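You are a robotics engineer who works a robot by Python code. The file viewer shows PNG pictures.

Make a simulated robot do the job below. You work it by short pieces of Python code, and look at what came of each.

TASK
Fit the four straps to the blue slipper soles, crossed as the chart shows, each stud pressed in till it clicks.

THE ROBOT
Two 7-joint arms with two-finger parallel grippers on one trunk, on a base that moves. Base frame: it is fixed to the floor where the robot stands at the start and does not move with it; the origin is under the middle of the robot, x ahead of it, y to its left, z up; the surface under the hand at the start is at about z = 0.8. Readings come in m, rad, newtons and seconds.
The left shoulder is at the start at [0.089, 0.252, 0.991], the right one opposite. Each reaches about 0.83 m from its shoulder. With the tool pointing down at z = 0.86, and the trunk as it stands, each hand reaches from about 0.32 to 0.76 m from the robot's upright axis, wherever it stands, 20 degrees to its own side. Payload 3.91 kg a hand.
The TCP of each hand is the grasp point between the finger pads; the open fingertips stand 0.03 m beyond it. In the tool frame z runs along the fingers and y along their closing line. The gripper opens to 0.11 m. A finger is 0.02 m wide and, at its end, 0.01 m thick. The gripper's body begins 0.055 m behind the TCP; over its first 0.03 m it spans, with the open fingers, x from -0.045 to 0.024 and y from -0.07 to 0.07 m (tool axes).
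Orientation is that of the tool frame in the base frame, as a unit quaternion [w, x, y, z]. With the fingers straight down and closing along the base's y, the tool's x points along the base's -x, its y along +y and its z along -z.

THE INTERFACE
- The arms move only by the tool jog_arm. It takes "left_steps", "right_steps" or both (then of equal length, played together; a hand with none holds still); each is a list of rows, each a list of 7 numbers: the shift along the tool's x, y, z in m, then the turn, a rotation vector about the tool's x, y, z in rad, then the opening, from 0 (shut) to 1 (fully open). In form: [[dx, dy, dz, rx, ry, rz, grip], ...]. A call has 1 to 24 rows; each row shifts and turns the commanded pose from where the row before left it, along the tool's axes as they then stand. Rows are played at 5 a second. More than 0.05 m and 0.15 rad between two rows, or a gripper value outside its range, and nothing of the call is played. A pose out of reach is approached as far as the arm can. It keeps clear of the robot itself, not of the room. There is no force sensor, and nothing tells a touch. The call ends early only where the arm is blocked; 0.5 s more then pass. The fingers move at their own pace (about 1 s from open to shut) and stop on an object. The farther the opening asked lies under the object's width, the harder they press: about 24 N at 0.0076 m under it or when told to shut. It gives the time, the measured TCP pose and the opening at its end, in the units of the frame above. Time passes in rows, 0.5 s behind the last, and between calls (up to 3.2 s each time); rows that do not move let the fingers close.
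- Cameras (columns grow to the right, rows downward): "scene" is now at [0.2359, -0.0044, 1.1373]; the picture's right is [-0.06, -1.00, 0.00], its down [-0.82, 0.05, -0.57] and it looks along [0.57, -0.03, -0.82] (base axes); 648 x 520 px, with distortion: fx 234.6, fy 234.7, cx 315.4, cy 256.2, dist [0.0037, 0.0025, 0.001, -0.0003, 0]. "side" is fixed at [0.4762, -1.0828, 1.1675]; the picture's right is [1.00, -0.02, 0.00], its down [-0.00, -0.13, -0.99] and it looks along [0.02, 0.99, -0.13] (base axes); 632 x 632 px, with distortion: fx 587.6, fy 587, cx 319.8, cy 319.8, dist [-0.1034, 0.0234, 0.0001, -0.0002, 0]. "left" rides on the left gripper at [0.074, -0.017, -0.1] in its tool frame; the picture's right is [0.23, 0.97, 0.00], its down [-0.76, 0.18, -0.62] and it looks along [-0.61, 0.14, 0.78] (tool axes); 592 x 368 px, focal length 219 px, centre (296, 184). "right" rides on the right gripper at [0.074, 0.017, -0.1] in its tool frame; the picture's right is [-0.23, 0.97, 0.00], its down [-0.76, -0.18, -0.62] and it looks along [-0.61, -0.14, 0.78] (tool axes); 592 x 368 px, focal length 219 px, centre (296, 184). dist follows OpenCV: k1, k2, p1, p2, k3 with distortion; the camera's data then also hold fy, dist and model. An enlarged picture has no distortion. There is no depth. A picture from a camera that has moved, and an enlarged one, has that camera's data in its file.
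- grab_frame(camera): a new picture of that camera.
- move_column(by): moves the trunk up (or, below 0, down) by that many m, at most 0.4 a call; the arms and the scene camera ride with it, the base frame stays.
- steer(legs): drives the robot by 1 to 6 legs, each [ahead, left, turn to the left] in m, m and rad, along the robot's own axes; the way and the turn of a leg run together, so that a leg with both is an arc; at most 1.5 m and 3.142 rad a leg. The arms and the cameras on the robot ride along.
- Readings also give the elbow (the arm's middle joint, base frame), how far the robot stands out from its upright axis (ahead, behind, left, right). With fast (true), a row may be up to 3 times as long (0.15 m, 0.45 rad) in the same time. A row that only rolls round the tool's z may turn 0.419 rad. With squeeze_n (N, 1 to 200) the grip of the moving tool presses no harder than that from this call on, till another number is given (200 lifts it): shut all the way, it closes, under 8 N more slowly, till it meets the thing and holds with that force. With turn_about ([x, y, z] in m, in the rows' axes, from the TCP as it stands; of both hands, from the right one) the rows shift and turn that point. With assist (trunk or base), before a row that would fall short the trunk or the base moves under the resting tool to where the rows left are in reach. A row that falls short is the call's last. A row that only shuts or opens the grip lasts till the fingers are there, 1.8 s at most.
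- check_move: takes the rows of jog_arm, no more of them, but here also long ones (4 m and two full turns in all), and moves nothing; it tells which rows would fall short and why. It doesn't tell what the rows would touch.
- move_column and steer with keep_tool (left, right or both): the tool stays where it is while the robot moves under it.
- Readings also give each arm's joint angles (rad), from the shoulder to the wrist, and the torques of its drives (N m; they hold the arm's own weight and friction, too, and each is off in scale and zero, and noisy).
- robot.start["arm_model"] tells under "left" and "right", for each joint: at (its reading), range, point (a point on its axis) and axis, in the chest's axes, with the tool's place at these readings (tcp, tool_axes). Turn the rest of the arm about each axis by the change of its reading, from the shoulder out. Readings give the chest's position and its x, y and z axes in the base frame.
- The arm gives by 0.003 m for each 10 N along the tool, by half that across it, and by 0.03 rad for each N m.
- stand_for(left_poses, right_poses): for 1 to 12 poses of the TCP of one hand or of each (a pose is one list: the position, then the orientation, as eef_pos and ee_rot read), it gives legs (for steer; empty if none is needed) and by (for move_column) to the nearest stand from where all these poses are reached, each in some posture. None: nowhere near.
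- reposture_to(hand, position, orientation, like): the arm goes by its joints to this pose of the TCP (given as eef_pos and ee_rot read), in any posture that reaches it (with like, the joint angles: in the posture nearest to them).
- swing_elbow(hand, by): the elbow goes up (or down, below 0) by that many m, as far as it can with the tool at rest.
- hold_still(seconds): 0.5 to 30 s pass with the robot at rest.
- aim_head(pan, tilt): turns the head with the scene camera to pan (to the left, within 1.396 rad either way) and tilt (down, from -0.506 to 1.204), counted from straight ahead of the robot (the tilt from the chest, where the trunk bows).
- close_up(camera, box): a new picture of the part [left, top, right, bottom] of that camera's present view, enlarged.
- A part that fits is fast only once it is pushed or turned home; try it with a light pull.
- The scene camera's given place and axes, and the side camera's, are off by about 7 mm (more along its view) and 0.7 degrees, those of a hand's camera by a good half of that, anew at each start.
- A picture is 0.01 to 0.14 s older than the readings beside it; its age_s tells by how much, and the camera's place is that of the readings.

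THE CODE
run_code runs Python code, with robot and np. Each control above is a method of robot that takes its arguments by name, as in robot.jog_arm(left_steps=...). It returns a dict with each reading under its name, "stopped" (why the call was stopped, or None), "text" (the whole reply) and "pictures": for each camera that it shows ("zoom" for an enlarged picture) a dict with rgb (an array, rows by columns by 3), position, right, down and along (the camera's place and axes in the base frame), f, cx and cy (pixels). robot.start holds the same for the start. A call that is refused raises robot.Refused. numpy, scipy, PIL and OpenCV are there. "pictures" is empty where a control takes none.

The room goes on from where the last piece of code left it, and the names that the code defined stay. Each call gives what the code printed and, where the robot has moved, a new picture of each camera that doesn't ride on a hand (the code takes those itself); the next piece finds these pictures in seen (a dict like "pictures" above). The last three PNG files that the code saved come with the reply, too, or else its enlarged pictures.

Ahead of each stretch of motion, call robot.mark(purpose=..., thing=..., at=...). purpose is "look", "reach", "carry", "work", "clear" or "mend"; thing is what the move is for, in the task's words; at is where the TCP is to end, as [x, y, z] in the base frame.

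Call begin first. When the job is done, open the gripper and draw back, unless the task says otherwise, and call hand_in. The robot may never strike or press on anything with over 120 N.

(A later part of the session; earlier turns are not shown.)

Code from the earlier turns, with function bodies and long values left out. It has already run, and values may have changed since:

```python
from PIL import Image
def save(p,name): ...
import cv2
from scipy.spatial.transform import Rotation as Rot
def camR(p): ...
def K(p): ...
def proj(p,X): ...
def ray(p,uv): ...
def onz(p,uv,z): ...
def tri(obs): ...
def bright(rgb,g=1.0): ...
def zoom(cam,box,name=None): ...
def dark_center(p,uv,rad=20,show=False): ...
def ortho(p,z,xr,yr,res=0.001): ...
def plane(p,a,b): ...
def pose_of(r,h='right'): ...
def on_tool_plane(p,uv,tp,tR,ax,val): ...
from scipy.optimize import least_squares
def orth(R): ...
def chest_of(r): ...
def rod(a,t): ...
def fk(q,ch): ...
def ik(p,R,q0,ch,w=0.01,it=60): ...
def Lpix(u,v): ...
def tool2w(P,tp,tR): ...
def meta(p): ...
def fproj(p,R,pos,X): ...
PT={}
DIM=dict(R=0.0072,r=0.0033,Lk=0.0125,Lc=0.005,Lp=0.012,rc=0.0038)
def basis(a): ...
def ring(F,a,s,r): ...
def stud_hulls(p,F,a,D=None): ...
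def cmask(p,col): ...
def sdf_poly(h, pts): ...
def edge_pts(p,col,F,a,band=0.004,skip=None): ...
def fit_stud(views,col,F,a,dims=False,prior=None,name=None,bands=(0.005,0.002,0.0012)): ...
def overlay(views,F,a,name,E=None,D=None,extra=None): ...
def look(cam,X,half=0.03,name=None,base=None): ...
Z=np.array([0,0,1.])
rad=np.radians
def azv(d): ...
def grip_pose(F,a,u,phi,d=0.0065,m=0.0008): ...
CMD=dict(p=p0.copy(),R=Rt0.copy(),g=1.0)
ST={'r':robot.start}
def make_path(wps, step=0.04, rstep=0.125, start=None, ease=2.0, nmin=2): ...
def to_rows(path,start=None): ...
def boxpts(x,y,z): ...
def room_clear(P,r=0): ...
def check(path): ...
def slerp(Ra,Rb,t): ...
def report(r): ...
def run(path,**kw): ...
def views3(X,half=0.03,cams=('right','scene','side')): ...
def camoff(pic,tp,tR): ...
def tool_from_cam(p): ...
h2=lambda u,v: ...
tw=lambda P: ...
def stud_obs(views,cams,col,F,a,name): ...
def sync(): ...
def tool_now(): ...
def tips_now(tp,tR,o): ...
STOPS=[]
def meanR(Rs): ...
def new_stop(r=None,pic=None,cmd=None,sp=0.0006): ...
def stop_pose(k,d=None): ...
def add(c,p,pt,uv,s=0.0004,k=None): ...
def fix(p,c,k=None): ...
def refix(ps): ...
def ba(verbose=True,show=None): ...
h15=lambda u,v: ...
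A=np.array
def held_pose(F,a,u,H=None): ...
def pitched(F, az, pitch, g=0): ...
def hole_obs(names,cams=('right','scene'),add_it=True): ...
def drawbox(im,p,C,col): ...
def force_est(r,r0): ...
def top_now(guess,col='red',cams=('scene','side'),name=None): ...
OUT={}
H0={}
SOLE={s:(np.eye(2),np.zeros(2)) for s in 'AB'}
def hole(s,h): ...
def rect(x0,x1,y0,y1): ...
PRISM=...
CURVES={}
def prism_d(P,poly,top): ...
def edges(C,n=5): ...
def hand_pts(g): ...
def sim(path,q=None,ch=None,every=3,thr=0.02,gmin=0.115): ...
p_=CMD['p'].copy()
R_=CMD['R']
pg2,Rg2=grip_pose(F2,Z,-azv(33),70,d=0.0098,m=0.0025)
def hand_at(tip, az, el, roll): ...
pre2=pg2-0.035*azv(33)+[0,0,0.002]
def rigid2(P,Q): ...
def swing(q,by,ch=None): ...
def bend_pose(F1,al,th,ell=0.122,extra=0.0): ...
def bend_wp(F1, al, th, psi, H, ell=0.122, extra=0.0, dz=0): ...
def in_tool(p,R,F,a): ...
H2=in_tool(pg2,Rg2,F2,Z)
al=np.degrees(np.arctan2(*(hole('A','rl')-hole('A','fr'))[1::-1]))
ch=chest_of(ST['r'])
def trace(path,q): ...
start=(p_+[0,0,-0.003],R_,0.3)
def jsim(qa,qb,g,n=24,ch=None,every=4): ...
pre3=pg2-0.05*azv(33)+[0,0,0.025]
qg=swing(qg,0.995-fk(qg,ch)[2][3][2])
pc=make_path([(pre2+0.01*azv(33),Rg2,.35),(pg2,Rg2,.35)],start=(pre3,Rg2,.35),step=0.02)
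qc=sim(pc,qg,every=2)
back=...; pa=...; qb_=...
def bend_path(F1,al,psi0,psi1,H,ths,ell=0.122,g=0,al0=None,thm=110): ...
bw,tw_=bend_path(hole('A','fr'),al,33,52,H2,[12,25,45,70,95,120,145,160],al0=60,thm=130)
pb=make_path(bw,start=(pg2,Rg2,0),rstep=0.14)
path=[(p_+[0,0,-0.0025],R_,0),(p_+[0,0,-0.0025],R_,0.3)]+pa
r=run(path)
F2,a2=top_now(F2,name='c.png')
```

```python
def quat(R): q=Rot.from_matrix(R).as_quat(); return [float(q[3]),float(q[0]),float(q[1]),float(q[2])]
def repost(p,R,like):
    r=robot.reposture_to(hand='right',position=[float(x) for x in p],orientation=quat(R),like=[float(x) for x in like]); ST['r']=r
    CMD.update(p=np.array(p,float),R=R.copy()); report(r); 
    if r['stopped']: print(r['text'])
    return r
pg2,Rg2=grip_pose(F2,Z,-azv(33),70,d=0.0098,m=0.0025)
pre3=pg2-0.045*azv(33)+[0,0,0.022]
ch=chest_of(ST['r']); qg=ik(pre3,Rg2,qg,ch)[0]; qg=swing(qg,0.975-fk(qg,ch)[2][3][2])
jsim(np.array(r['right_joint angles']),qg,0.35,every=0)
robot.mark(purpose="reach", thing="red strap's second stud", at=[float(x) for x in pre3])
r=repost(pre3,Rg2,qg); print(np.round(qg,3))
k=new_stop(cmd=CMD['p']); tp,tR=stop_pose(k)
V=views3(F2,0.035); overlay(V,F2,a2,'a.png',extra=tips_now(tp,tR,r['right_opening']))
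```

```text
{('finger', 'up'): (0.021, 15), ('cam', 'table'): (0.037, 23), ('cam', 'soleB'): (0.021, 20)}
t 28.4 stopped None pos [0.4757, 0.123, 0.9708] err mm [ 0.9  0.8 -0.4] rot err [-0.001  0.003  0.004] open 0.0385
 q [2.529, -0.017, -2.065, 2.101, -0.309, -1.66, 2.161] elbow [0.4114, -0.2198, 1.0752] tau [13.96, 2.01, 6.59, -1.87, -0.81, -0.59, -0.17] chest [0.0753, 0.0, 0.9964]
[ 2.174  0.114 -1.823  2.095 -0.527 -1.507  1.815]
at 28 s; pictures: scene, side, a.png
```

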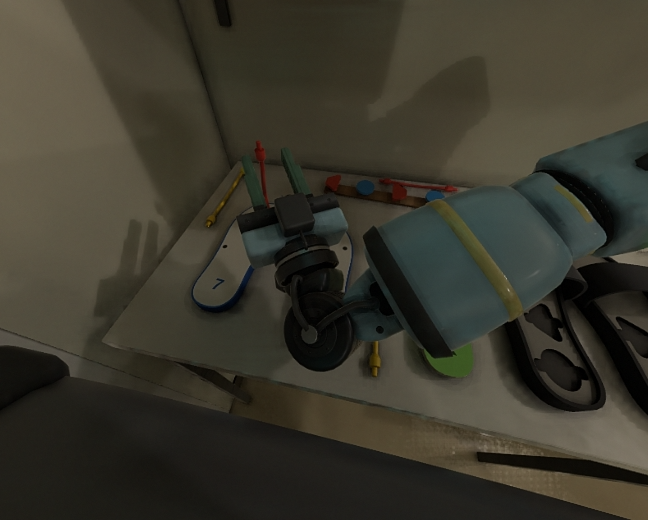

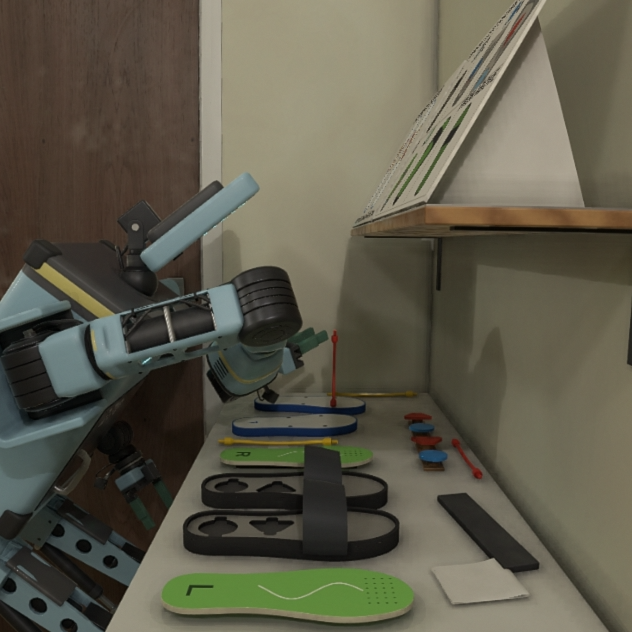

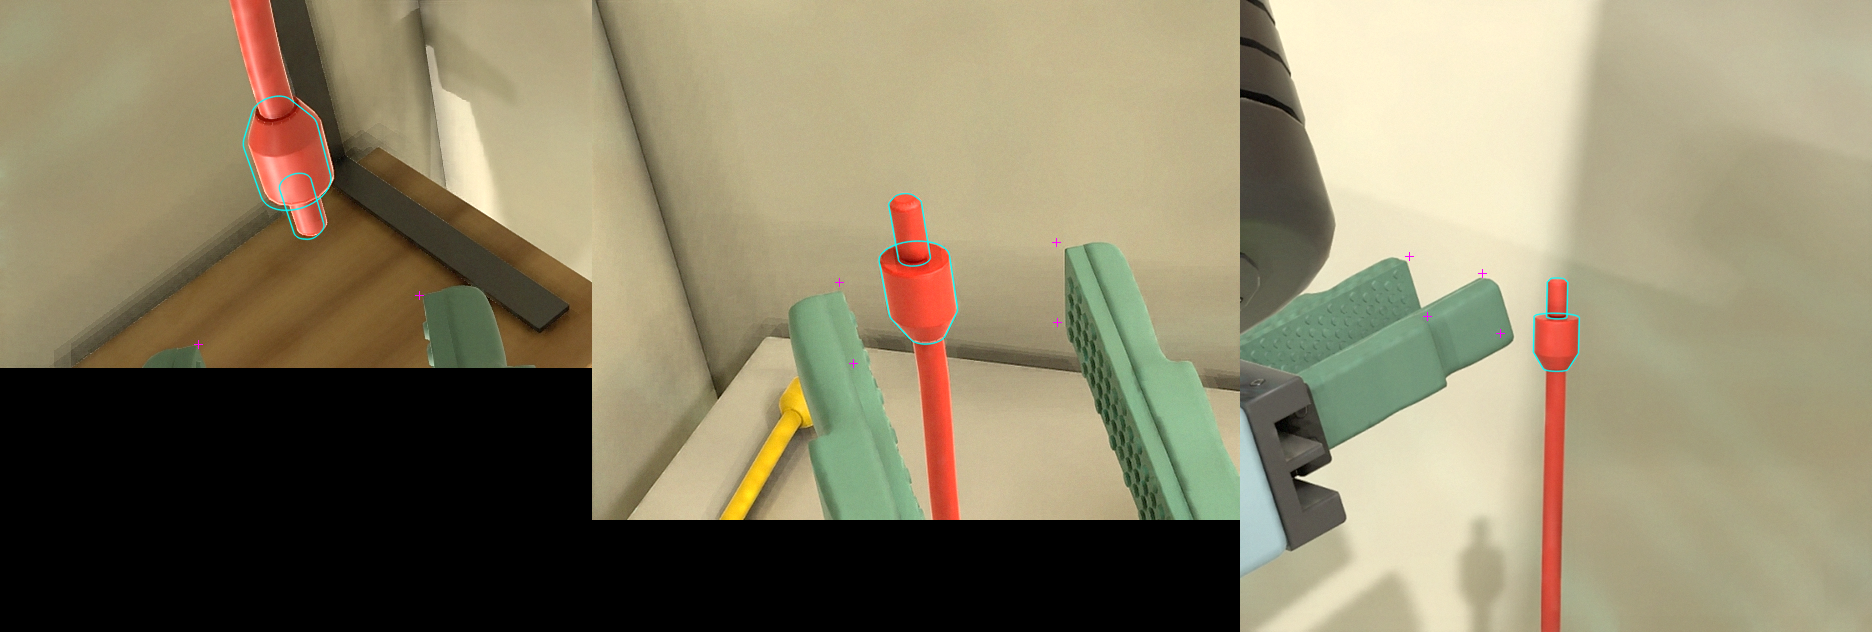

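```python
h=r['right_opening']/2+.0003
add('scene',V[1]['raw'],A([-.01,h,.03]),(251,292),.0004); add('scene',V[1]['raw'],A([-.01,-h,.03]),(473,247),.0004)
add('right',V[0]['raw'],A([.01,h,.03]),(423,295),.0003); add('right',V[0]['raw'],A([.01,-h,.03]),(197,346),.0003)
stud_obs(V,['right','scene','side'],'red',F2,a2,'top1')
ba(show=('top',))
V=refix(V); tp,tR=stop_pose(k); F2,a2=fit_stud(V,'red',PT['top1'],a2); print(F2,a2)
CMD['p'],CMD['R']=tp,tR
pg2,Rg2=grip_pose(F2,a2,-azv(33),70,d=0.0098,m=0.0025)
CURVES.clear()
path=make_path([(pg2-0.02*azv(33)+[0,0,0.004],Rg2,.33),(pg2,Rg2,.28)],step=0.018)+[(pg2,Rg2,0.28),(pg2,Rg2,0)]
sim(path,every=0)
robot.mark(purpose="reach", thing="red strap's second stud", at=[float(x) for x in pg2])
r=run(path)
k=new_stop(cmd=CMD['p']); tp,tR=stop_pose(k)
V=views3(F2,0.025); F,a=fit_stud(V,'red',F2,a2); print(F,a,in_tool(tp,tR,F,a),in_tool(pg2,Rg2,F2,a2))
overlay(V,F,a,'a.png',extra=tips_now(tp,tR,r['right_opening']))
```

```text
scene [-5.8  2.5 -6.9 -4.   6.2 -0.6]
side [ 1.5 -2.7  8.1 -6.4  0.1 -6.9]
right [ 3.6 -0.1 -4.7 -4.2  2.6  6.9]
stop 3 [ 0.5782 -0.055   0.9529] [-0.2 -0.6  0.1  0.   0.2  0.3]
stop 4 [0.5379 0.1374 0.863 ] [ 0.2 -0.3  0.1 -0.   0.1 -0.1]
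stop 9 [0.475  0.1217 0.9705] [-0.3 -0.7 -0.6 -0.1 -0.  -0. ]
top1 [0.5312 0.1591 0.9714]
zs 0.8175 zt 0.7999
rms 0.59 big [('side', 0, 'A_rl', [-0.0, 1.1]), ('right', 1, 'tool', [0.5, 0.9])]
[0.53112874 0.1590425  0.97140959] [ 0.00516297 -0.01849927  0.99981554]
{('cam', 'table'): (0.015, 4), ('wrist', 'table'): (0.036, 4), ('wrist', 'soleB'): (0.02, 4), ('fore', 'soleB'): (0.032, 6)}
t 30.1 stopped None pos [0.5125, 0.1485, 0.9507] err mm [-0.2  0.9  1.6] rot err [ 0.002  0.    -0.004] open 0.0124
 q [2.471, -0.073, -2.082, 1.915, -0.337, -1.573, 2.215] elbow [0.4146, -0.2038, 1.0508] tau [15.6, 1.72, 7.07, -1.72, -0.71, -0.64, -0.12] chest [0.0757, -0.0004, 0.9928]
[0.53086359 0.15970843 0.97122482] [-0.00415767 -0.01424698  0.99988986] {'F': array([-0.01215285,  0.00030149,  0.02788816]), 'a': array([-0.94144878,  0.01195949,  0.33694386])} {'F': array([-1.33614734e-02,  2.71763985e-17,  2.80739388e-02]), 'a': array([-9.39692621e-01,  3.37030369e-17,  3.42020143e-01])}
at 30 s; pictures: scene, side, a.png
```

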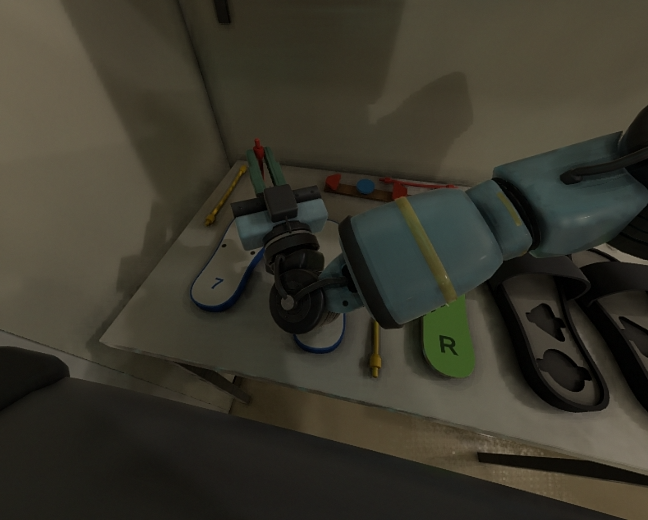

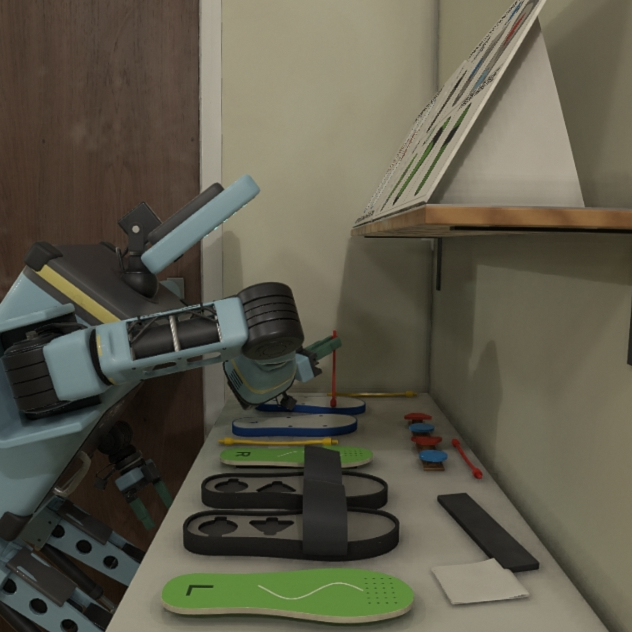

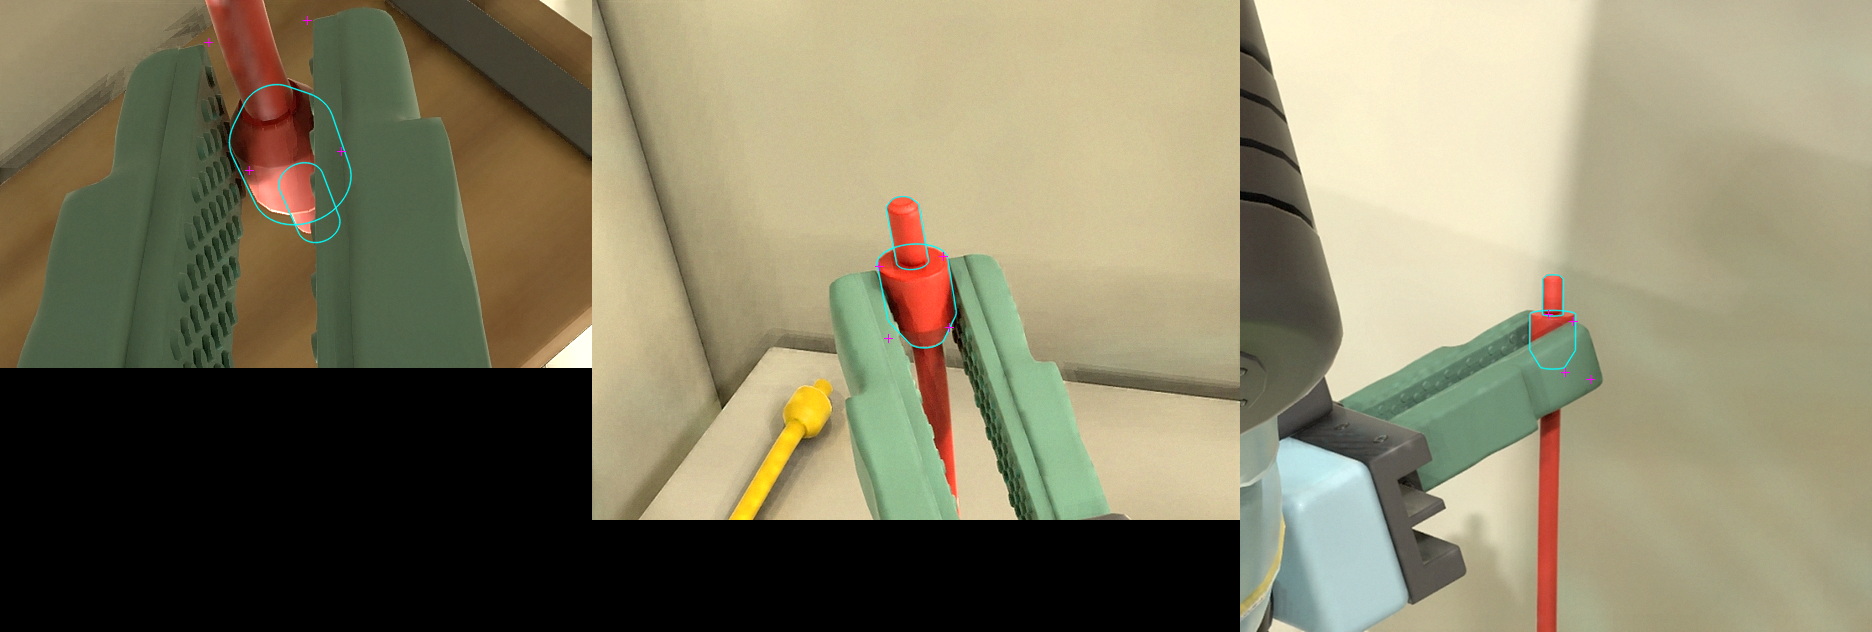

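```python
def fit_held(view,col,H,sd=0.0006):
    tp,tR=stop_pose(view['k']); F0,a0=tp+tR@H['F'],tR@H['a']; d=F0-view['position']; d/=np.linalg.norm(d)
    F,a=fit_stud([view],col,F0,a0,prior=lambda FF,aa:np.r_[(aa-a0)/0.005,(FF-F0)@d/sd,((FF-tp)@tR[:,1]-0.0001)/0.0002,(aa@tR[:,1])/0.002],bands=(0.002,0.0012))
    return in_tool(tp,tR,F,a)
H2=fit_held(V[0],'red',in_tool(tp,tR,F,a)); print(H2)
overlay([V[0]],tp+tR@H2['F'],tR@H2['a'],'a.png')
CMD['p'],CMD['R']=pg2,Rg2
F1=hole('A','fr')+[-0.0006,-0.0005,0]
bw,tw_=bend_path(F1,al,33,52,H2,[12,25,45,70,95,120,140,155],al0=60,thm=130)
pb=make_path(bw,rstep=0.14); print(len(pb)); qd=sim(pb); print(robot.check_move(right_steps=to_rows(pb))['text'])
```

```text
{'F': array([-0.01321453, -0.00057596,  0.0314918 ]), 'a': array([-9.42233172e-01,  3.07392880e-04,  3.34957542e-01])}
24
0 [0.513 0.149 0.95 ] [ 2.48 -0.07 -2.08  1.92 -0.31 -1.54  2.2 ] el [ 0.41 -0.2   1.05] wr [0.36 0.05 0.89] 
3 [0.514 0.17  0.952] [ 2.65 -0.08 -2.05  1.94  0.02 -1.3   1.96] el [ 0.4  -0.2   1.11] wr [0.36 0.06 0.94] 
6 [0.507 0.191 0.947] [ 2.82 -0.18 -2.1   1.9   0.22 -1.14  1.68] el [ 0.37 -0.17  1.15] wr [0.36 0.08 0.96] 
9 [0.494 0.206 0.935] [ 2.94 -0.3  -2.19  1.89  0.22 -1.08  1.48] el [ 0.34 -0.13  1.17] wr [0.35 0.08 0.95] 
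12 [0.479 0.21  0.918] [ 2.94 -0.34 -2.26  1.92  0.07 -1.11  1.23] el [ 0.33 -0.12  1.17] wr [0.35 0.07 0.93] 
15 [0.467 0.21  0.899] [ 2.94 -0.39 -2.36  1.93 -0.15 -1.14  1.04] el [ 0.33 -0.11  1.17] wr [0.36 0.06 0.9 ] 
18 [0.461 0.206 0.88 ] [ 2.93 -0.39 -2.44  1.93 -0.33 -1.1   0.78] el [ 0.33 -0.11  1.16] wr [0.37 0.04 0.89] 
21 [0.46  0.205 0.862] [ 2.94 -0.39 -2.42  1.94 -0.28 -0.97  0.37] el [ 0.33 -0.11  1.16] wr [0.37 0.04 0.9 ] 
23 [0.461 0.204 0.857] [ 2.95 -0.39 -2.41  1.94 -0.21 -0.93  0.2 ] el [ 0.33 -0.11  1.17] wr [0.37 0.05 0.9 ] 
{('cam', 'table'): (0.018, 0), ('wrist', 'table'): (0.039, 23), ('wrist', 'soleB'): (0.026, 0), ('fore', 'soleB'): (0.037, 0), ('finger', 'soleA'): (0.016, 23)}
every row is in reach
at 30 s; pictures: scene, side, a.png
```

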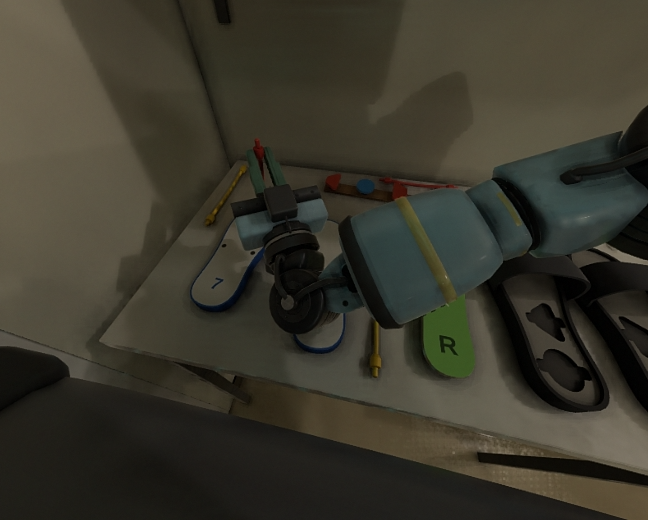

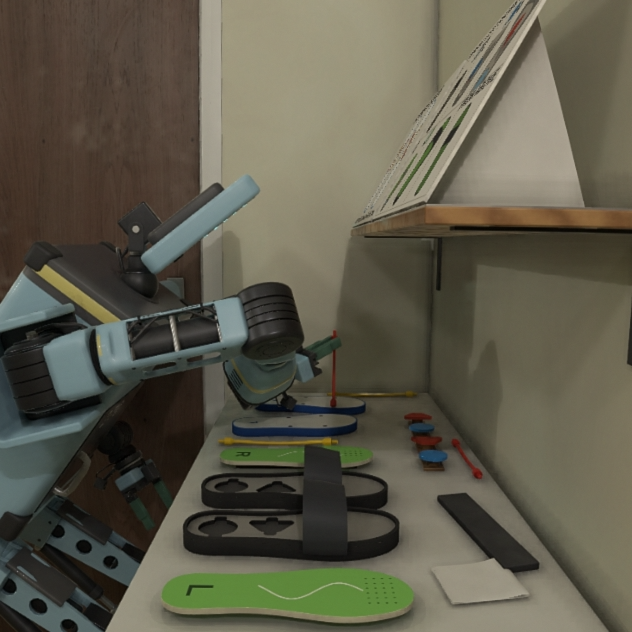

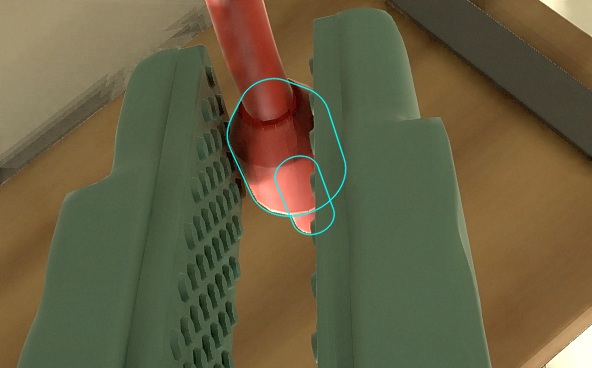

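```python
H2=fit_held(V[0],'red',in_tool(tp,tR,F,a),sd=0.00005); H2['F'][1]=0; print(H2)
bw,tw_=bend_path(F1,al,33,52,H2,[12,25,45,70,100],al0=60,thm=130)
pb=make_path(bw,rstep=0.13); print(len(pb))
robot.mark(purpose="work", thing="red strap", at=[float(x) for x in pb[-1][0]])
r=run(pb)
k=new_stop(cmd=CMD['p']); tp,tR=stop_pose(k)
c=np.mean([hole('A',h) for h in('fl','fr','rl','rr')],0)
V=[look('scene',c+[0,0,0.04],0.09,'a.png'),look('side',c+[0,0,0.04],0.11,'b.png')]
Image.fromarray(cv2.resize(bright(robot.grab_frame(camera='right')['pictures']['right']['rgb']),None,fx=1.5,fy=1.5)).save('c.png')
```

```text
{'F': array([-0.01127701,  0.        ,  0.02845166]), 'a': array([-9.39634698e-01, -2.46255819e-04,  3.42179155e-01])}
18
t 34.2 stopped None pos [0.4708, 0.2161, 0.9039] err mm [1.6 2.1 1.5] rot err [ 0.   -0.01 -0.  ] open 0.0124
 q [2.571, -0.117, -2.086, 1.915, -0.178, -1.059, 0.536] elbow [0.4026, -0.1903, 1.0845] tau [15.2, 2.29, 6.87, -2.21, -0.51, -0.83, -0.2] chest [0.0758, -0.0011, 0.9942]
at 34 s; pictures: scene, side, a.png, b.png, c.png
```

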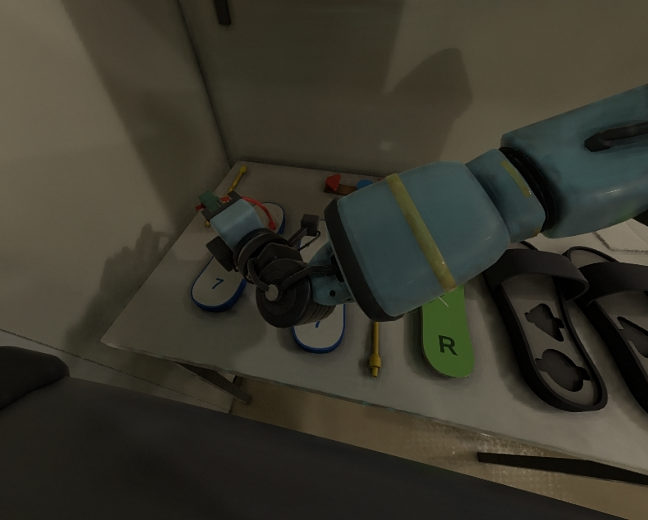

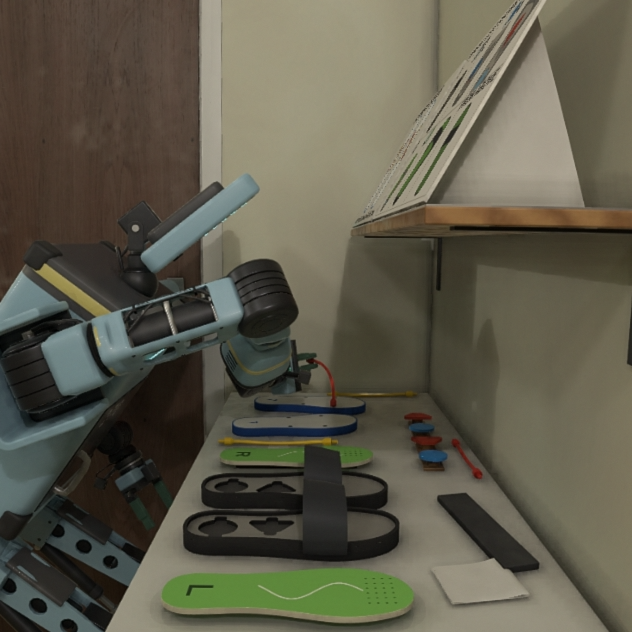

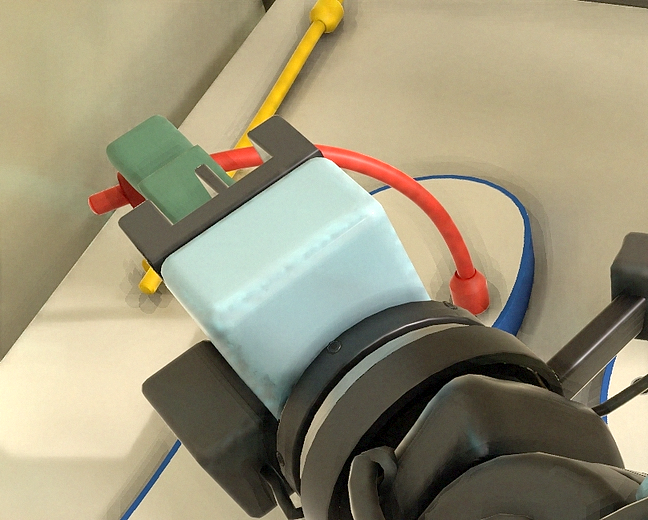

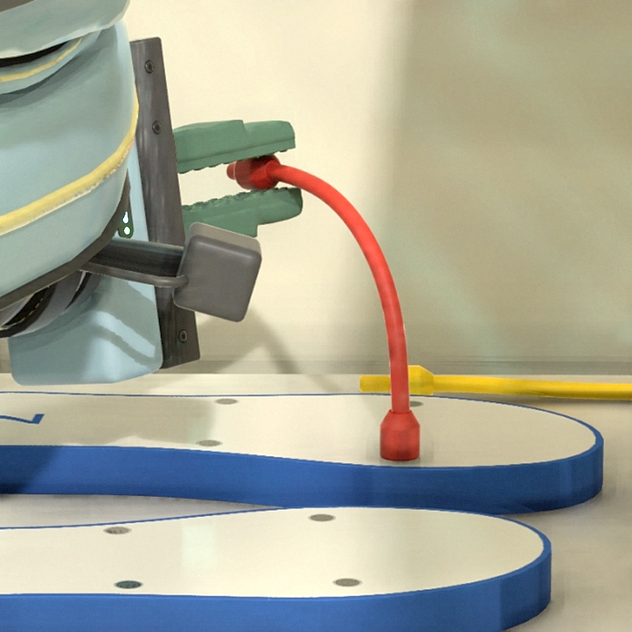

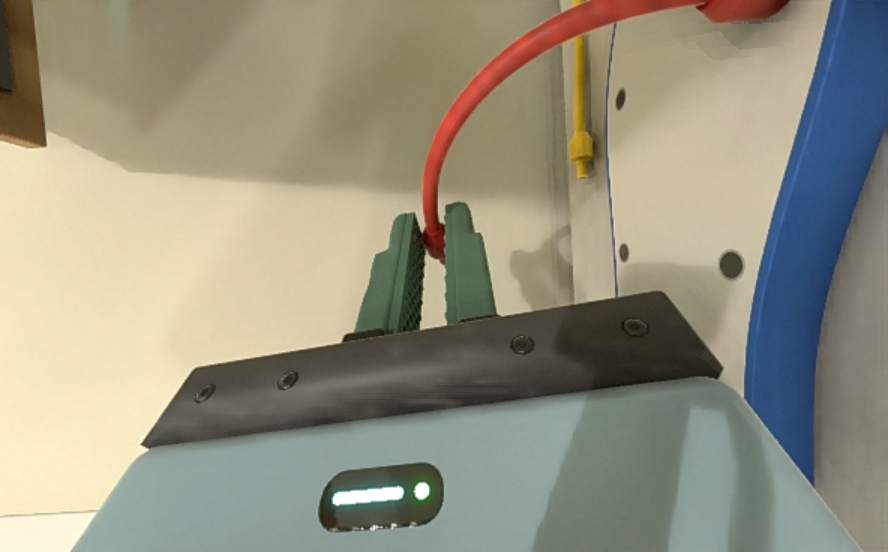

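```python
from scipy.optimize import minimize
def elastica(ell,ex,ez,th,N=30):
    ds=ell/N
    def E(t): tt=np.r_[0,t,th]; w=np.r_[2,np.ones(N-1),2]; return 0.5*np.sum(w*np.diff(tt)**2)/ds
    con=lambda t:np.array([np.sum(np.sin(t))*ds-ex,np.sum(np.cos(t))*ds-ez])*100
    s=minimize(E,(np.arange(N)+.5)/N*th,constraints=dict(type='eq',fun=con),method='SLSQP',options=dict(maxiter=300,ftol=1e-10)); t=s.x
    x=np.r_[0,np.cumsum(np.sin(t))*ds]; z=np.r_[0,np.cumsum(np.cos(t))*ds]; kap=np.diff(t)/ds
    co=np.linalg.lstsq(np.stack([np.ones(N-1),x[1:-1],z[1:-1]],1),kap,rcond=None)[0]
    return dict(M0=co[0],M1=co[0]+co[1]*ex+co[2]*ez,Fx=-co[2],Fz=co[1],x=x,z=z)
for ell in (0.122,0.175):
  for th,hz in ((155,.012),(160,.008),(165,.007),(170,.007),(175,.007),(180,.007),(170,-.002),(180,-.004),(180,-.012)):
    t=rad(th); e=elastica(ell,0.0922-0.028*np.sin(t),hz-0.028*np.cos(t)-0.016,t); print(ell,th,hz,{k:round(float(v)) for k,v in e.items() if k not in 'xz'},'apex',round(e['z'].max()+.016,3))
hole_obs(['A_fl','A_rl','A_rr'],('right','side'),add_it=False)
```

```text
0.122 155 0.012 {'M0': 13, 'M1': 16, 'Fx': -303, 'Fz': -45} apex 0.065
0.122 160 0.008 {'M0': 19, 'M1': 22, 'Fx': -98, 'Fz': 16} apex 0.062
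0.122 165 0.007 {'M0': 25, 'M1': 31, 'Fx': 178, 'Fz': 106} apex 0.061
0.122 170 0.007 {'M0': 32, 'M1': 41, 'Fx': 520, 'Fz': 219} apex 0.06
0.122 175 0.007 {'M0': 39, 'M1': 52, 'Fx': 935, 'Fz': 346} apex 0.058
0.122 180 0.007 {'M0': 47, 'M1': 65, 'Fx': 1450, 'Fz': 489} apex 0.057
0.122 170 -0.002 {'M0': 33, 'M1': 35, 'Fx': 416, 'Fz': 65} apex 0.055
0.122 180 -0.004 {'M0': 48, 'M1': 56, 'Fx': 1252, 'Fz': 187} apex 0.051
0.122 180 -0.012 {'M0': 51, 'M1': 51, 'Fx': 1213, 'Fz': 0} apex 0.047
0.175 155 0.012 {'M0': -10, 'M1': -9, 'Fx': -604, 'Fz': -142} apex 0.093
0.175 160 0.008 {'M0': -7, 'M1': -6, 'Fx': -555, 'Fz': -103} apex 0.092
0.175 165 0.007 {'M0': -5, 'M1': -2, 'Fx': -494, 'Fz': -70} apex 0.091
0.175 170 0.007 {'M0': -2, 'M1': 3, 'Fx': -427, 'Fz': -37} apex 0.09
0.175 175 0.007 {'M0': 1, 'M1': 7, 'Fx': -356, 'Fz': -3} apex 0.09
0.175 180 0.007 {'M0': 3, 'M1': 11, 'Fx': -280, 'Fz': 30} apex 0.089
0.175 170 -0.002 {'M0': -1, 'M1': 0, 'Fx': -442, 'Fz': -39} apex 0.086
0.175 180 -0.004 {'M0': 5, 'M1': 8, 'Fx': -297, 'Fz': 11} apex 0.083
0.175 180 -0.012 {'M0': 6, 'M1': 6, 'Fx': -300, 'Fz': 0} apex 0.079
A_fl right area ratio 1.23 off mm [0.3 1.1] True
A_fl side area ratio 13.38 off mm [-2.5  1.3] False
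A_rl right area ratio 1.09 off mm [-0.3  1.6] True
A_rl side area ratio 1.16 off mm [-1.2 -2.4] True
A_rr right area ratio 1.23 off mm [-1.   1.7] True
A_rr side area ratio 5.52 off mm [-4.6 11.4] False
at 34 s; pictures: 261_zoom.png, 263_zoom.png, 265_zoom.png
```

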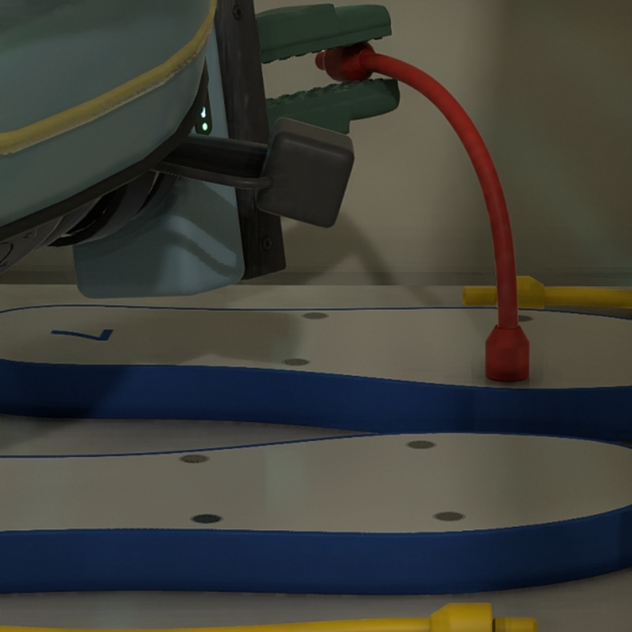

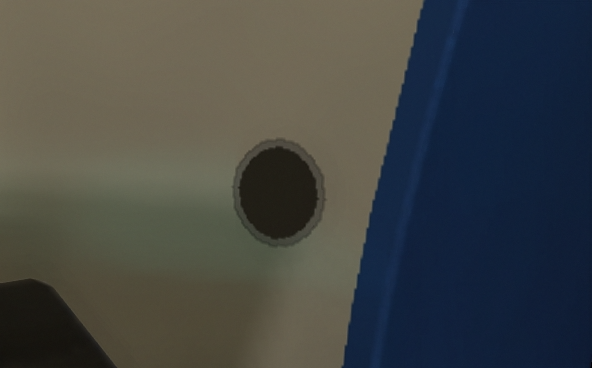

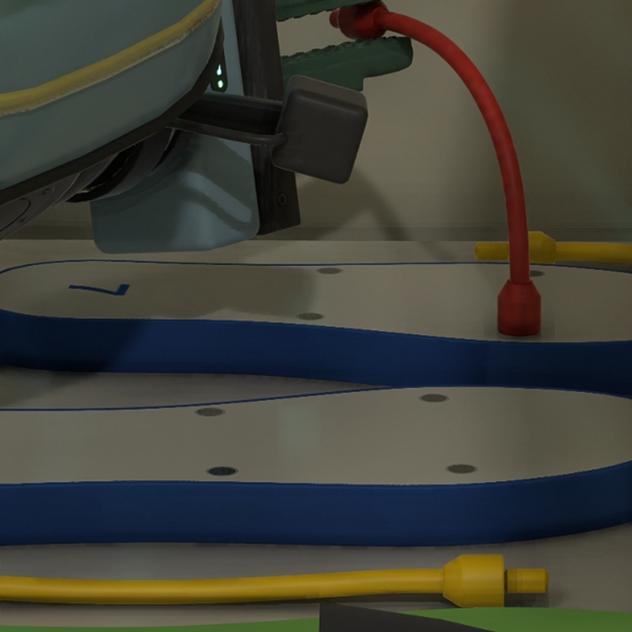

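```python
def tip_wp(tip,al,th,psi0,psi1,H,g=0):
    n=np.cross(Z,azv(al)); u0=-azv(psi0); uE=Rot.from_rotvec(n*np.pi).apply(u0); u1=-azv(psi1)
    tw=np.arctan2(np.cross(uE,u1)@(-Z),uE@u1); a=azv(al)*np.sin(rad(th))+Z*np.cos(rad(th))
    u=Rot.from_rotvec(a*tw*th/180).apply(Rot.from_rotvec(n*rad(th)).apply(u0))
    return held_pose(np.array(tip)-a*DIM['Lp'],a,u,H)+(g,)
Hh=hole('A','rl')+[-0.0008,-0.0002,0]
CMD['p'],CMD['R']=stop_pose(k)
bw,_=bend_path(F1,al,33,52,H2,[122,145],al0=60,thm=130)
pb=make_path(bw+[tip_wp(Hh+[0,0,0.0065],al,165,33,52,H2)],rstep=0.12); print(len(pb)); sim(pb,every=0)
robot.mark(purpose="carry", thing="red strap's second stud", at=[float(x) for x in pb[-1][0]])
r=run(pb)
k=new_stop(cmd=CMD['p']); tp,tR=stop_pose(k)
Fh,ah=tp+tR@H2['F'],tR@H2['a']
V=views3(Hh+[0,0,0.008],0.022); overlay(V,Fh,ah,'a.png',extra=list(ring(Hh,Z,0,0.0039)[::6]))
look('side',c+[0,0,0.04],0.11,'b.png')
Image.fromarray(cv2.resize(bright(robot.grab_frame(camera='right')['pictures']['right']['rgb']),None,fx=1.5,fy=1.5)).save('c.png')
```

```text
12
{('body', 'soleA'): (0.017, 11), ('wrist', 'table'): (0.038, 6), ('wrist', 'soleB'): (0.026, 5), ('finger', 'soleA'): (0.014, 10)}
t 37.1 stopped None pos [0.4597, 0.2066, 0.8542] err mm [-1.5 -0.7  0.3] rot err [ 0.002  0.003 -0.002] open 0.0124
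 q [2.635, -0.136, -2.149, 1.929, -0.007, -0.846, -0.597] elbow [0.3937, -0.1798, 1.1039] tau [14.92, 2.65, 6.37, -2.76, -0.51, -0.7, -0.15] chest [0.0752, 0.0004, 0.9947]
at 37 s; pictures: scene, side, a.png, b.png, c.png
```

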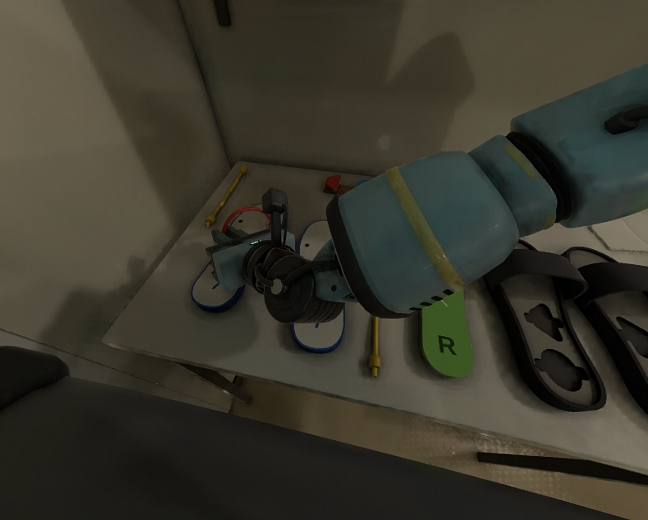

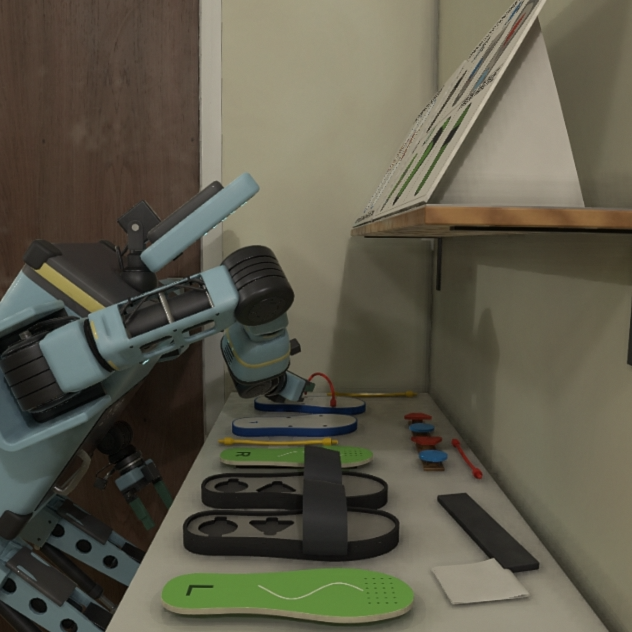

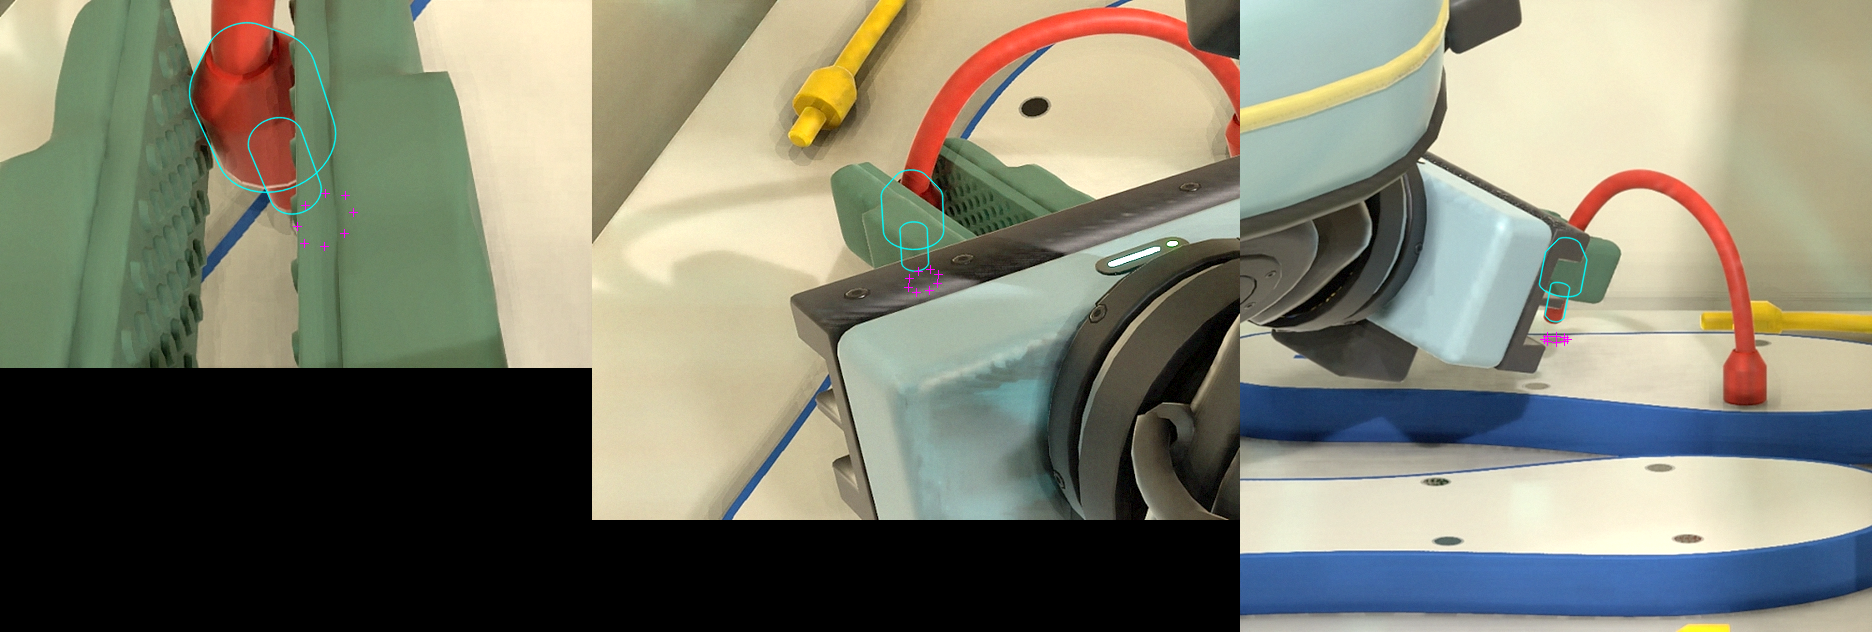

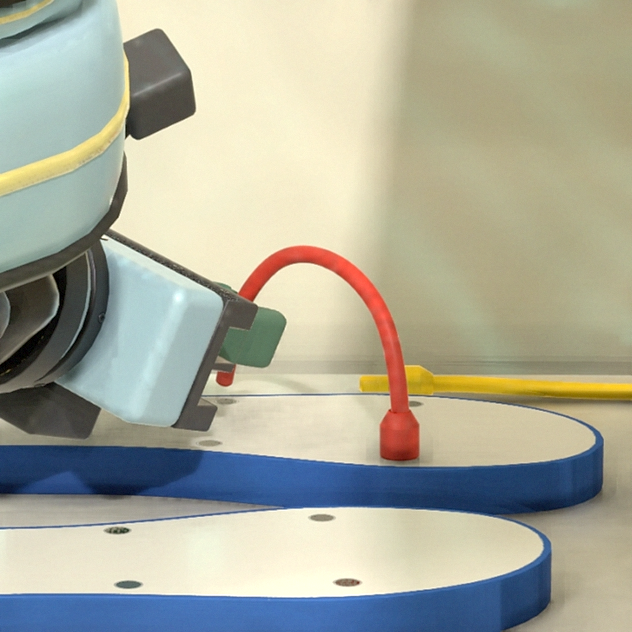

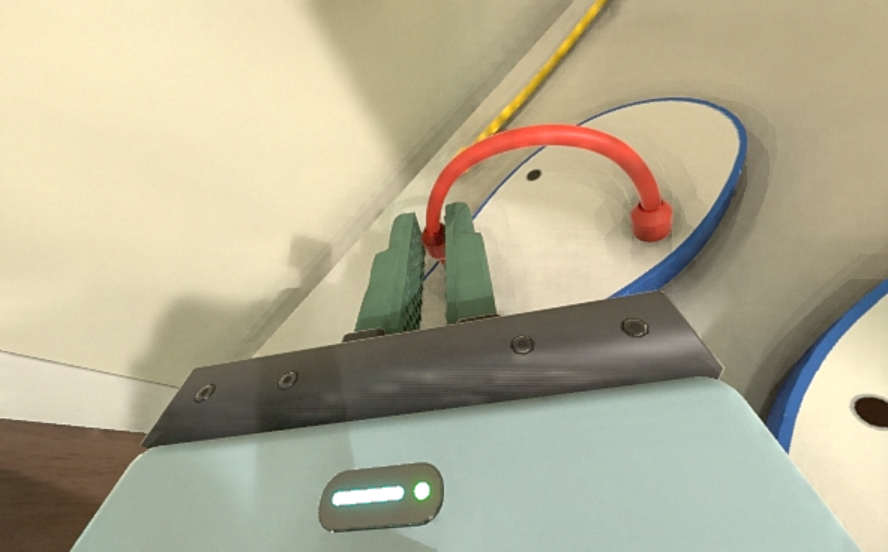

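```python
HN=('fl','fr','rl','rr'); FILLED={('A','fr'):'red'}
def hole_px(c,X,base):
    bf=fix(base,c); u,v_=proj(bf,X)[0]; H,W=base['rgb'].shape[:2]
    if not(6<u<W-6 and 6<v_<H-6) or (X-bf['position'])@bf['along']<0.02: return None
    p=look(c,X,0.015,base=base); uv=proj(p,X)[0]; sc=p['f']/((X-p['position'])@p['along'])
    d=dark_center(p,uv,int(0.009*sc))
    if d is None: return None
    ell=proj(p,ring(X,Z,0,0.00385)).astype(np.float32); ratio=d[1][2]/cv2.contourArea(ell); wh=d[1][:2]/(np.ptp(ell,axis=0)+1)
    if not(0.85<ratio<1.25 and np.all(np.abs(wh-1)<0.2) and np.linalg.norm(d[0]-uv)/sc<0.006): return None
    return p,d[0]-(ell.mean(0)-uv)
def knob_px(c,X,col,base,a=-Z):
    bf=fix(base,c); u,v_=proj(bf,X)[0]; H,W=base['rgb'].shape[:2]
    if not(15<u<W-15 and 15<v_<H-15) or (X-bf['position'])@bf['along']<0.03: return None
    p=look(c,X+[0,0,0.006],0.022,base=base); d=X-p['position']; d/=np.linalg.norm(d); Lp=DIM['Lp']; DIM['Lp']=0.0011
    try:
        F,_=fit_stud([p],col,X,a,prior=lambda FF,aa:np.r_[(FF-X)@d/0.00005,(aa-a)/0.001],bands=(0.003,0.0012))
        E=edge_pts(p,col,F,a,0.0006)
    finally: DIM['Lp']=Lp
    if len(E)<40: return None
    ce=proj(p,F+[0,0,0.006])[0]; ang=np.unique((np.degrees(np.arctan2(*(E-ce).T))//20))
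    if len(ang)<12: return None
    return p,proj(p,F)[0]
def align(move='A',extra=(),cams=('right','scene','side'),soles='AB',sp=0.001,ss=0.003):
    # fits the pose of the sole(s) in move and the pose of this stop; extra: (picture, tool point, pixel)
    k=len(STOPS)-1; L=[]
    for c in cams:
        base=robot.grab_frame(camera=c)['pictures'][c]
        for s in soles:
            for h in HN:
                X=hole(s,h); o=knob_px(c,X,FILLED[(s,h)],base) if (s,h) in FILLED else (hole_px(c,X,base) if c!='side' else None)
                if o: L.append((c,o[0],s,h,o[1]))
    cen={s:np.mean([hole(s,h) for h in HN],0) for s in 'AB'}; d0=STOPS[k]['d'].copy()
    def hp(x,s,h):
        X=hole(s,h)
        if s in move: i=6+3*move.index(s); X=cen[s]+rod(Z,x[i+2]/0.05)@(X-cen[s])+[x[i],x[i+1],0]
        return X
    def res(x,split=False):
        STOPS[k]['d']=x[:6]; out=[]; tp,tR=stop_pose(k)
        for c,p,s,h,uv in L:
            q=fix(p,c,k); X=hp(x,s,h); out.append((proj(q,X)[0]-uv)*((X-q['position'])@q['along'])/q['f']/(0.0003 if c!='side' else 0.0006))
        for p,P,uv in extra:
            q=fix(p,p['cam'],k); X=tp+tR@P; out.append((proj(q,X)[0]-uv)*((X-q['position'])@q['along'])/q['f']/0.0004)
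        if split: return out
        return np.concatenate(out+[x[:3]/sp,x[3:6]/0.0015,x[6:]/ss])
    sol=least_squares(res,np.r_[d0,np.zeros(3*len(move))],x_scale=0.001,loss='soft_l1',f_scale=2); x=sol.x; rs=res(x,True)
    print('used',[(c,s+h,np.round(r_*0.3,1).tolist()) for (c,p,s,h,uv),r_ in zip(L,rs)],[np.round(r_*.4,1).tolist() for r_ in rs[len(L):]])
    new={s:np.array([hp(x,s,h)[:2] for h in HN]) for s in move}
    for s in move: SOLE[s]=rigid2(np.array([H0[s][h][:2] for h in HN]),new[s])
    print('stop corr',np.round(x[:6]*1000,1),'sole shift',np.round(x[6:]*1000,1),{s:(np.round((np.mean([hole(s,h)-H0[s][h] for h in HN],0))[:2]*1000,1).tolist(),round(float(np.degrees(np.arctan2(SOLE[s][0][1,0],SOLE[s][0][0,0]))),1)) for s in move})
    return stop_pose(k)
for s in 'AB': H0[s]={h:PT[s+'_'+h].copy() for h in HN}
tp,tR=align('A')
V=refix(V)
H2n=fit_held(V[0],'red',H2,sd=0.00005); print(H2n)
Fh,ah=tp+tR@H2n['F'],tR@H2n['a']; Hh=hole('A','rl')
print('tip-hole',np.round((Fh+ah*DIM['Lp']-Hh)*1000,1))
Vs=look('side',Hh+[0,0,0.006],0.01); Vs=fix(zoom('side',np.r_[proj(fix(seen['side'],'side'),Hh)[0]-[18,22],proj(fix(seen['side'],'side'),Hh)[0]+[18,14]]),'side')
overlay([V[0],Vs],Fh,ah,'a.png',extra=list(ring(Hh,Z,0,0.0039)[::6]))
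```

```text
used [('right', 'Afl', [-0.2, -0.1]), ('right', 'Afr', [0.3, 0.2]), ('scene', 'Afl', [-0.1, -0.2]), ('scene', 'Bfl', [0.1, -0.3]), ('side', 'Afr', [-0.1, -0.2])] []
stop corr [-0.9 -1.7  0.   0.1  0.  -0.1] sole shift [-1.6 -0.9 -0.5] {'A': ([-1.6, -0.9], -0.5)}
{'F': array([-0.01099829,  0.00040265,  0.02871244]), 'a': array([-9.39207622e-01,  9.33623749e-04,  3.43348469e-01])}
tip-hole [-0.6 -2.   7.2]
at 37 s; pictures: a.png
```

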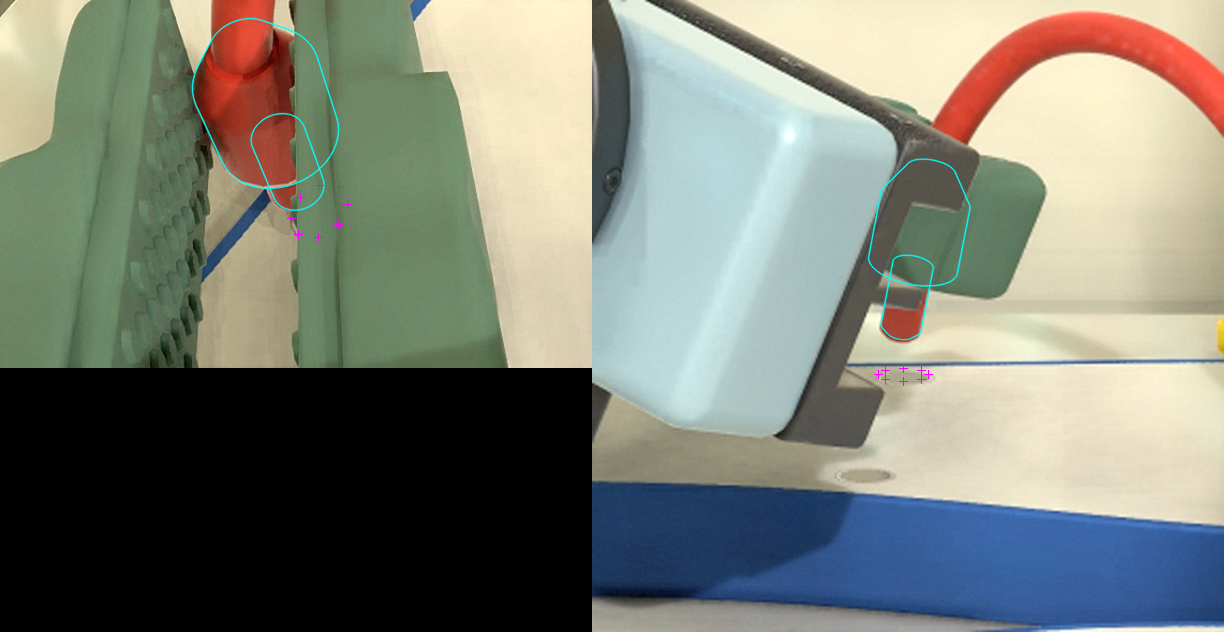

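```python
H2=H2n; H2['F'][1]=0.0002
def steeper(wp,pivot,deg):
    p,R,g=wp; ax=np.cross(Z,R[:,2]); ax/=np.linalg.norm(ax); Q=rod(ax,rad(deg)); return (pivot+Q@(p-pivot),Q@R,g)
CMD['p'],CMD['R']=tp,tR; r_free=ST['r']; Hh=hole('A','rl')+[0.0002,0,0]
seq=[(0.0045,166,54,0.5),(0.002,167,56,1),(0.0,169,57,1.5),(-0.0018,172,58,2),(-0.0035,176,58,2),(-0.0055,179,58,2),(-0.007,180,58,2)]
path=[steeper(tip_wp(Hh+[0,0,dz],al,th,33,ps,H2),Hh+[0,0,dz],st) for dz,th,ps,st in seq]
fin=steeper(tip_wp(Hh+[0,0,-0.0118],al,180,33,58,H2),Hh+[0,0,-0.0118],2)
sim(path+[fin],every=0)
robot.mark(purpose="work", thing="red strap's second stud", at=[float(x) for x in path[-1][0]])
r=run(path); print('F',force_est(r,r_free))
k=new_stop(cmd=CMD['p']); tp,tR=align('A')
Fh,ah=tp+tR@H2['F'],tR@H2['a']; Hh=hole('A','rl'); print('tip-hole',np.round((Fh+ah*DIM['Lp']-Hh)*1000,1))
def side_close(X,w=18): 
    u=proj(fix(robot.start['pictures']['side'],'side'),X)[0]; return fix(zoom('side',np.r_[u-[w,w],u+[w,w]]),'side')
overlay([look('right',Fh,0.018),side_close(Hh+[0.02,0,0.01],30)],Fh,ah,'a.png',extra=list(ring(Hh,Z,0,0.0039)[::6]))
```

```text
{('finger', 'table'): (0.016, 7), ('finger', 'soleA'): (0.0, 7), ('body', 'table'): (0.017, 7), ('body', 'soleA'): (0.013, 7), ('wrist', 'table'): (0.038, 7), ('wrist', 'soleB'): (0.03, 1)}
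t 38.8 stopped None pos [0.4598, 0.2143, 0.8442] err mm [1.9 1.5 0.9] rot err [ 0.005  0.006 -0.004] open 0.0124
 q [2.653, -0.152, -2.133, 1.89, 0.11, -0.735, -0.937] elbow [0.3933, -0.1778, 1.1056] tau [12.95, 2.4, 4.79, -3.06, -0.16, -0.18, -0.29] chest [0.0752, -0.0006, 0.9926]
F [-2.44492046 -3.23528924  5.30160214]
used [('right', 'Afr', [0.0, 0.2]), ('scene', 'Afl', [-0.2, -0.1]), ('side', 'Afr', [0.1, 1.0])] []
stop corr [-0.9 -1.6 -0.8  0.   0.2 -0.3] sole shift [ 0.2  1.4 -0.4] {'A': ([-1.5, 0.5], -0.9)}
tip-hole [-0.5 -2.3 -6.8]
at 39 s; pictures: scene, side, a.png
```

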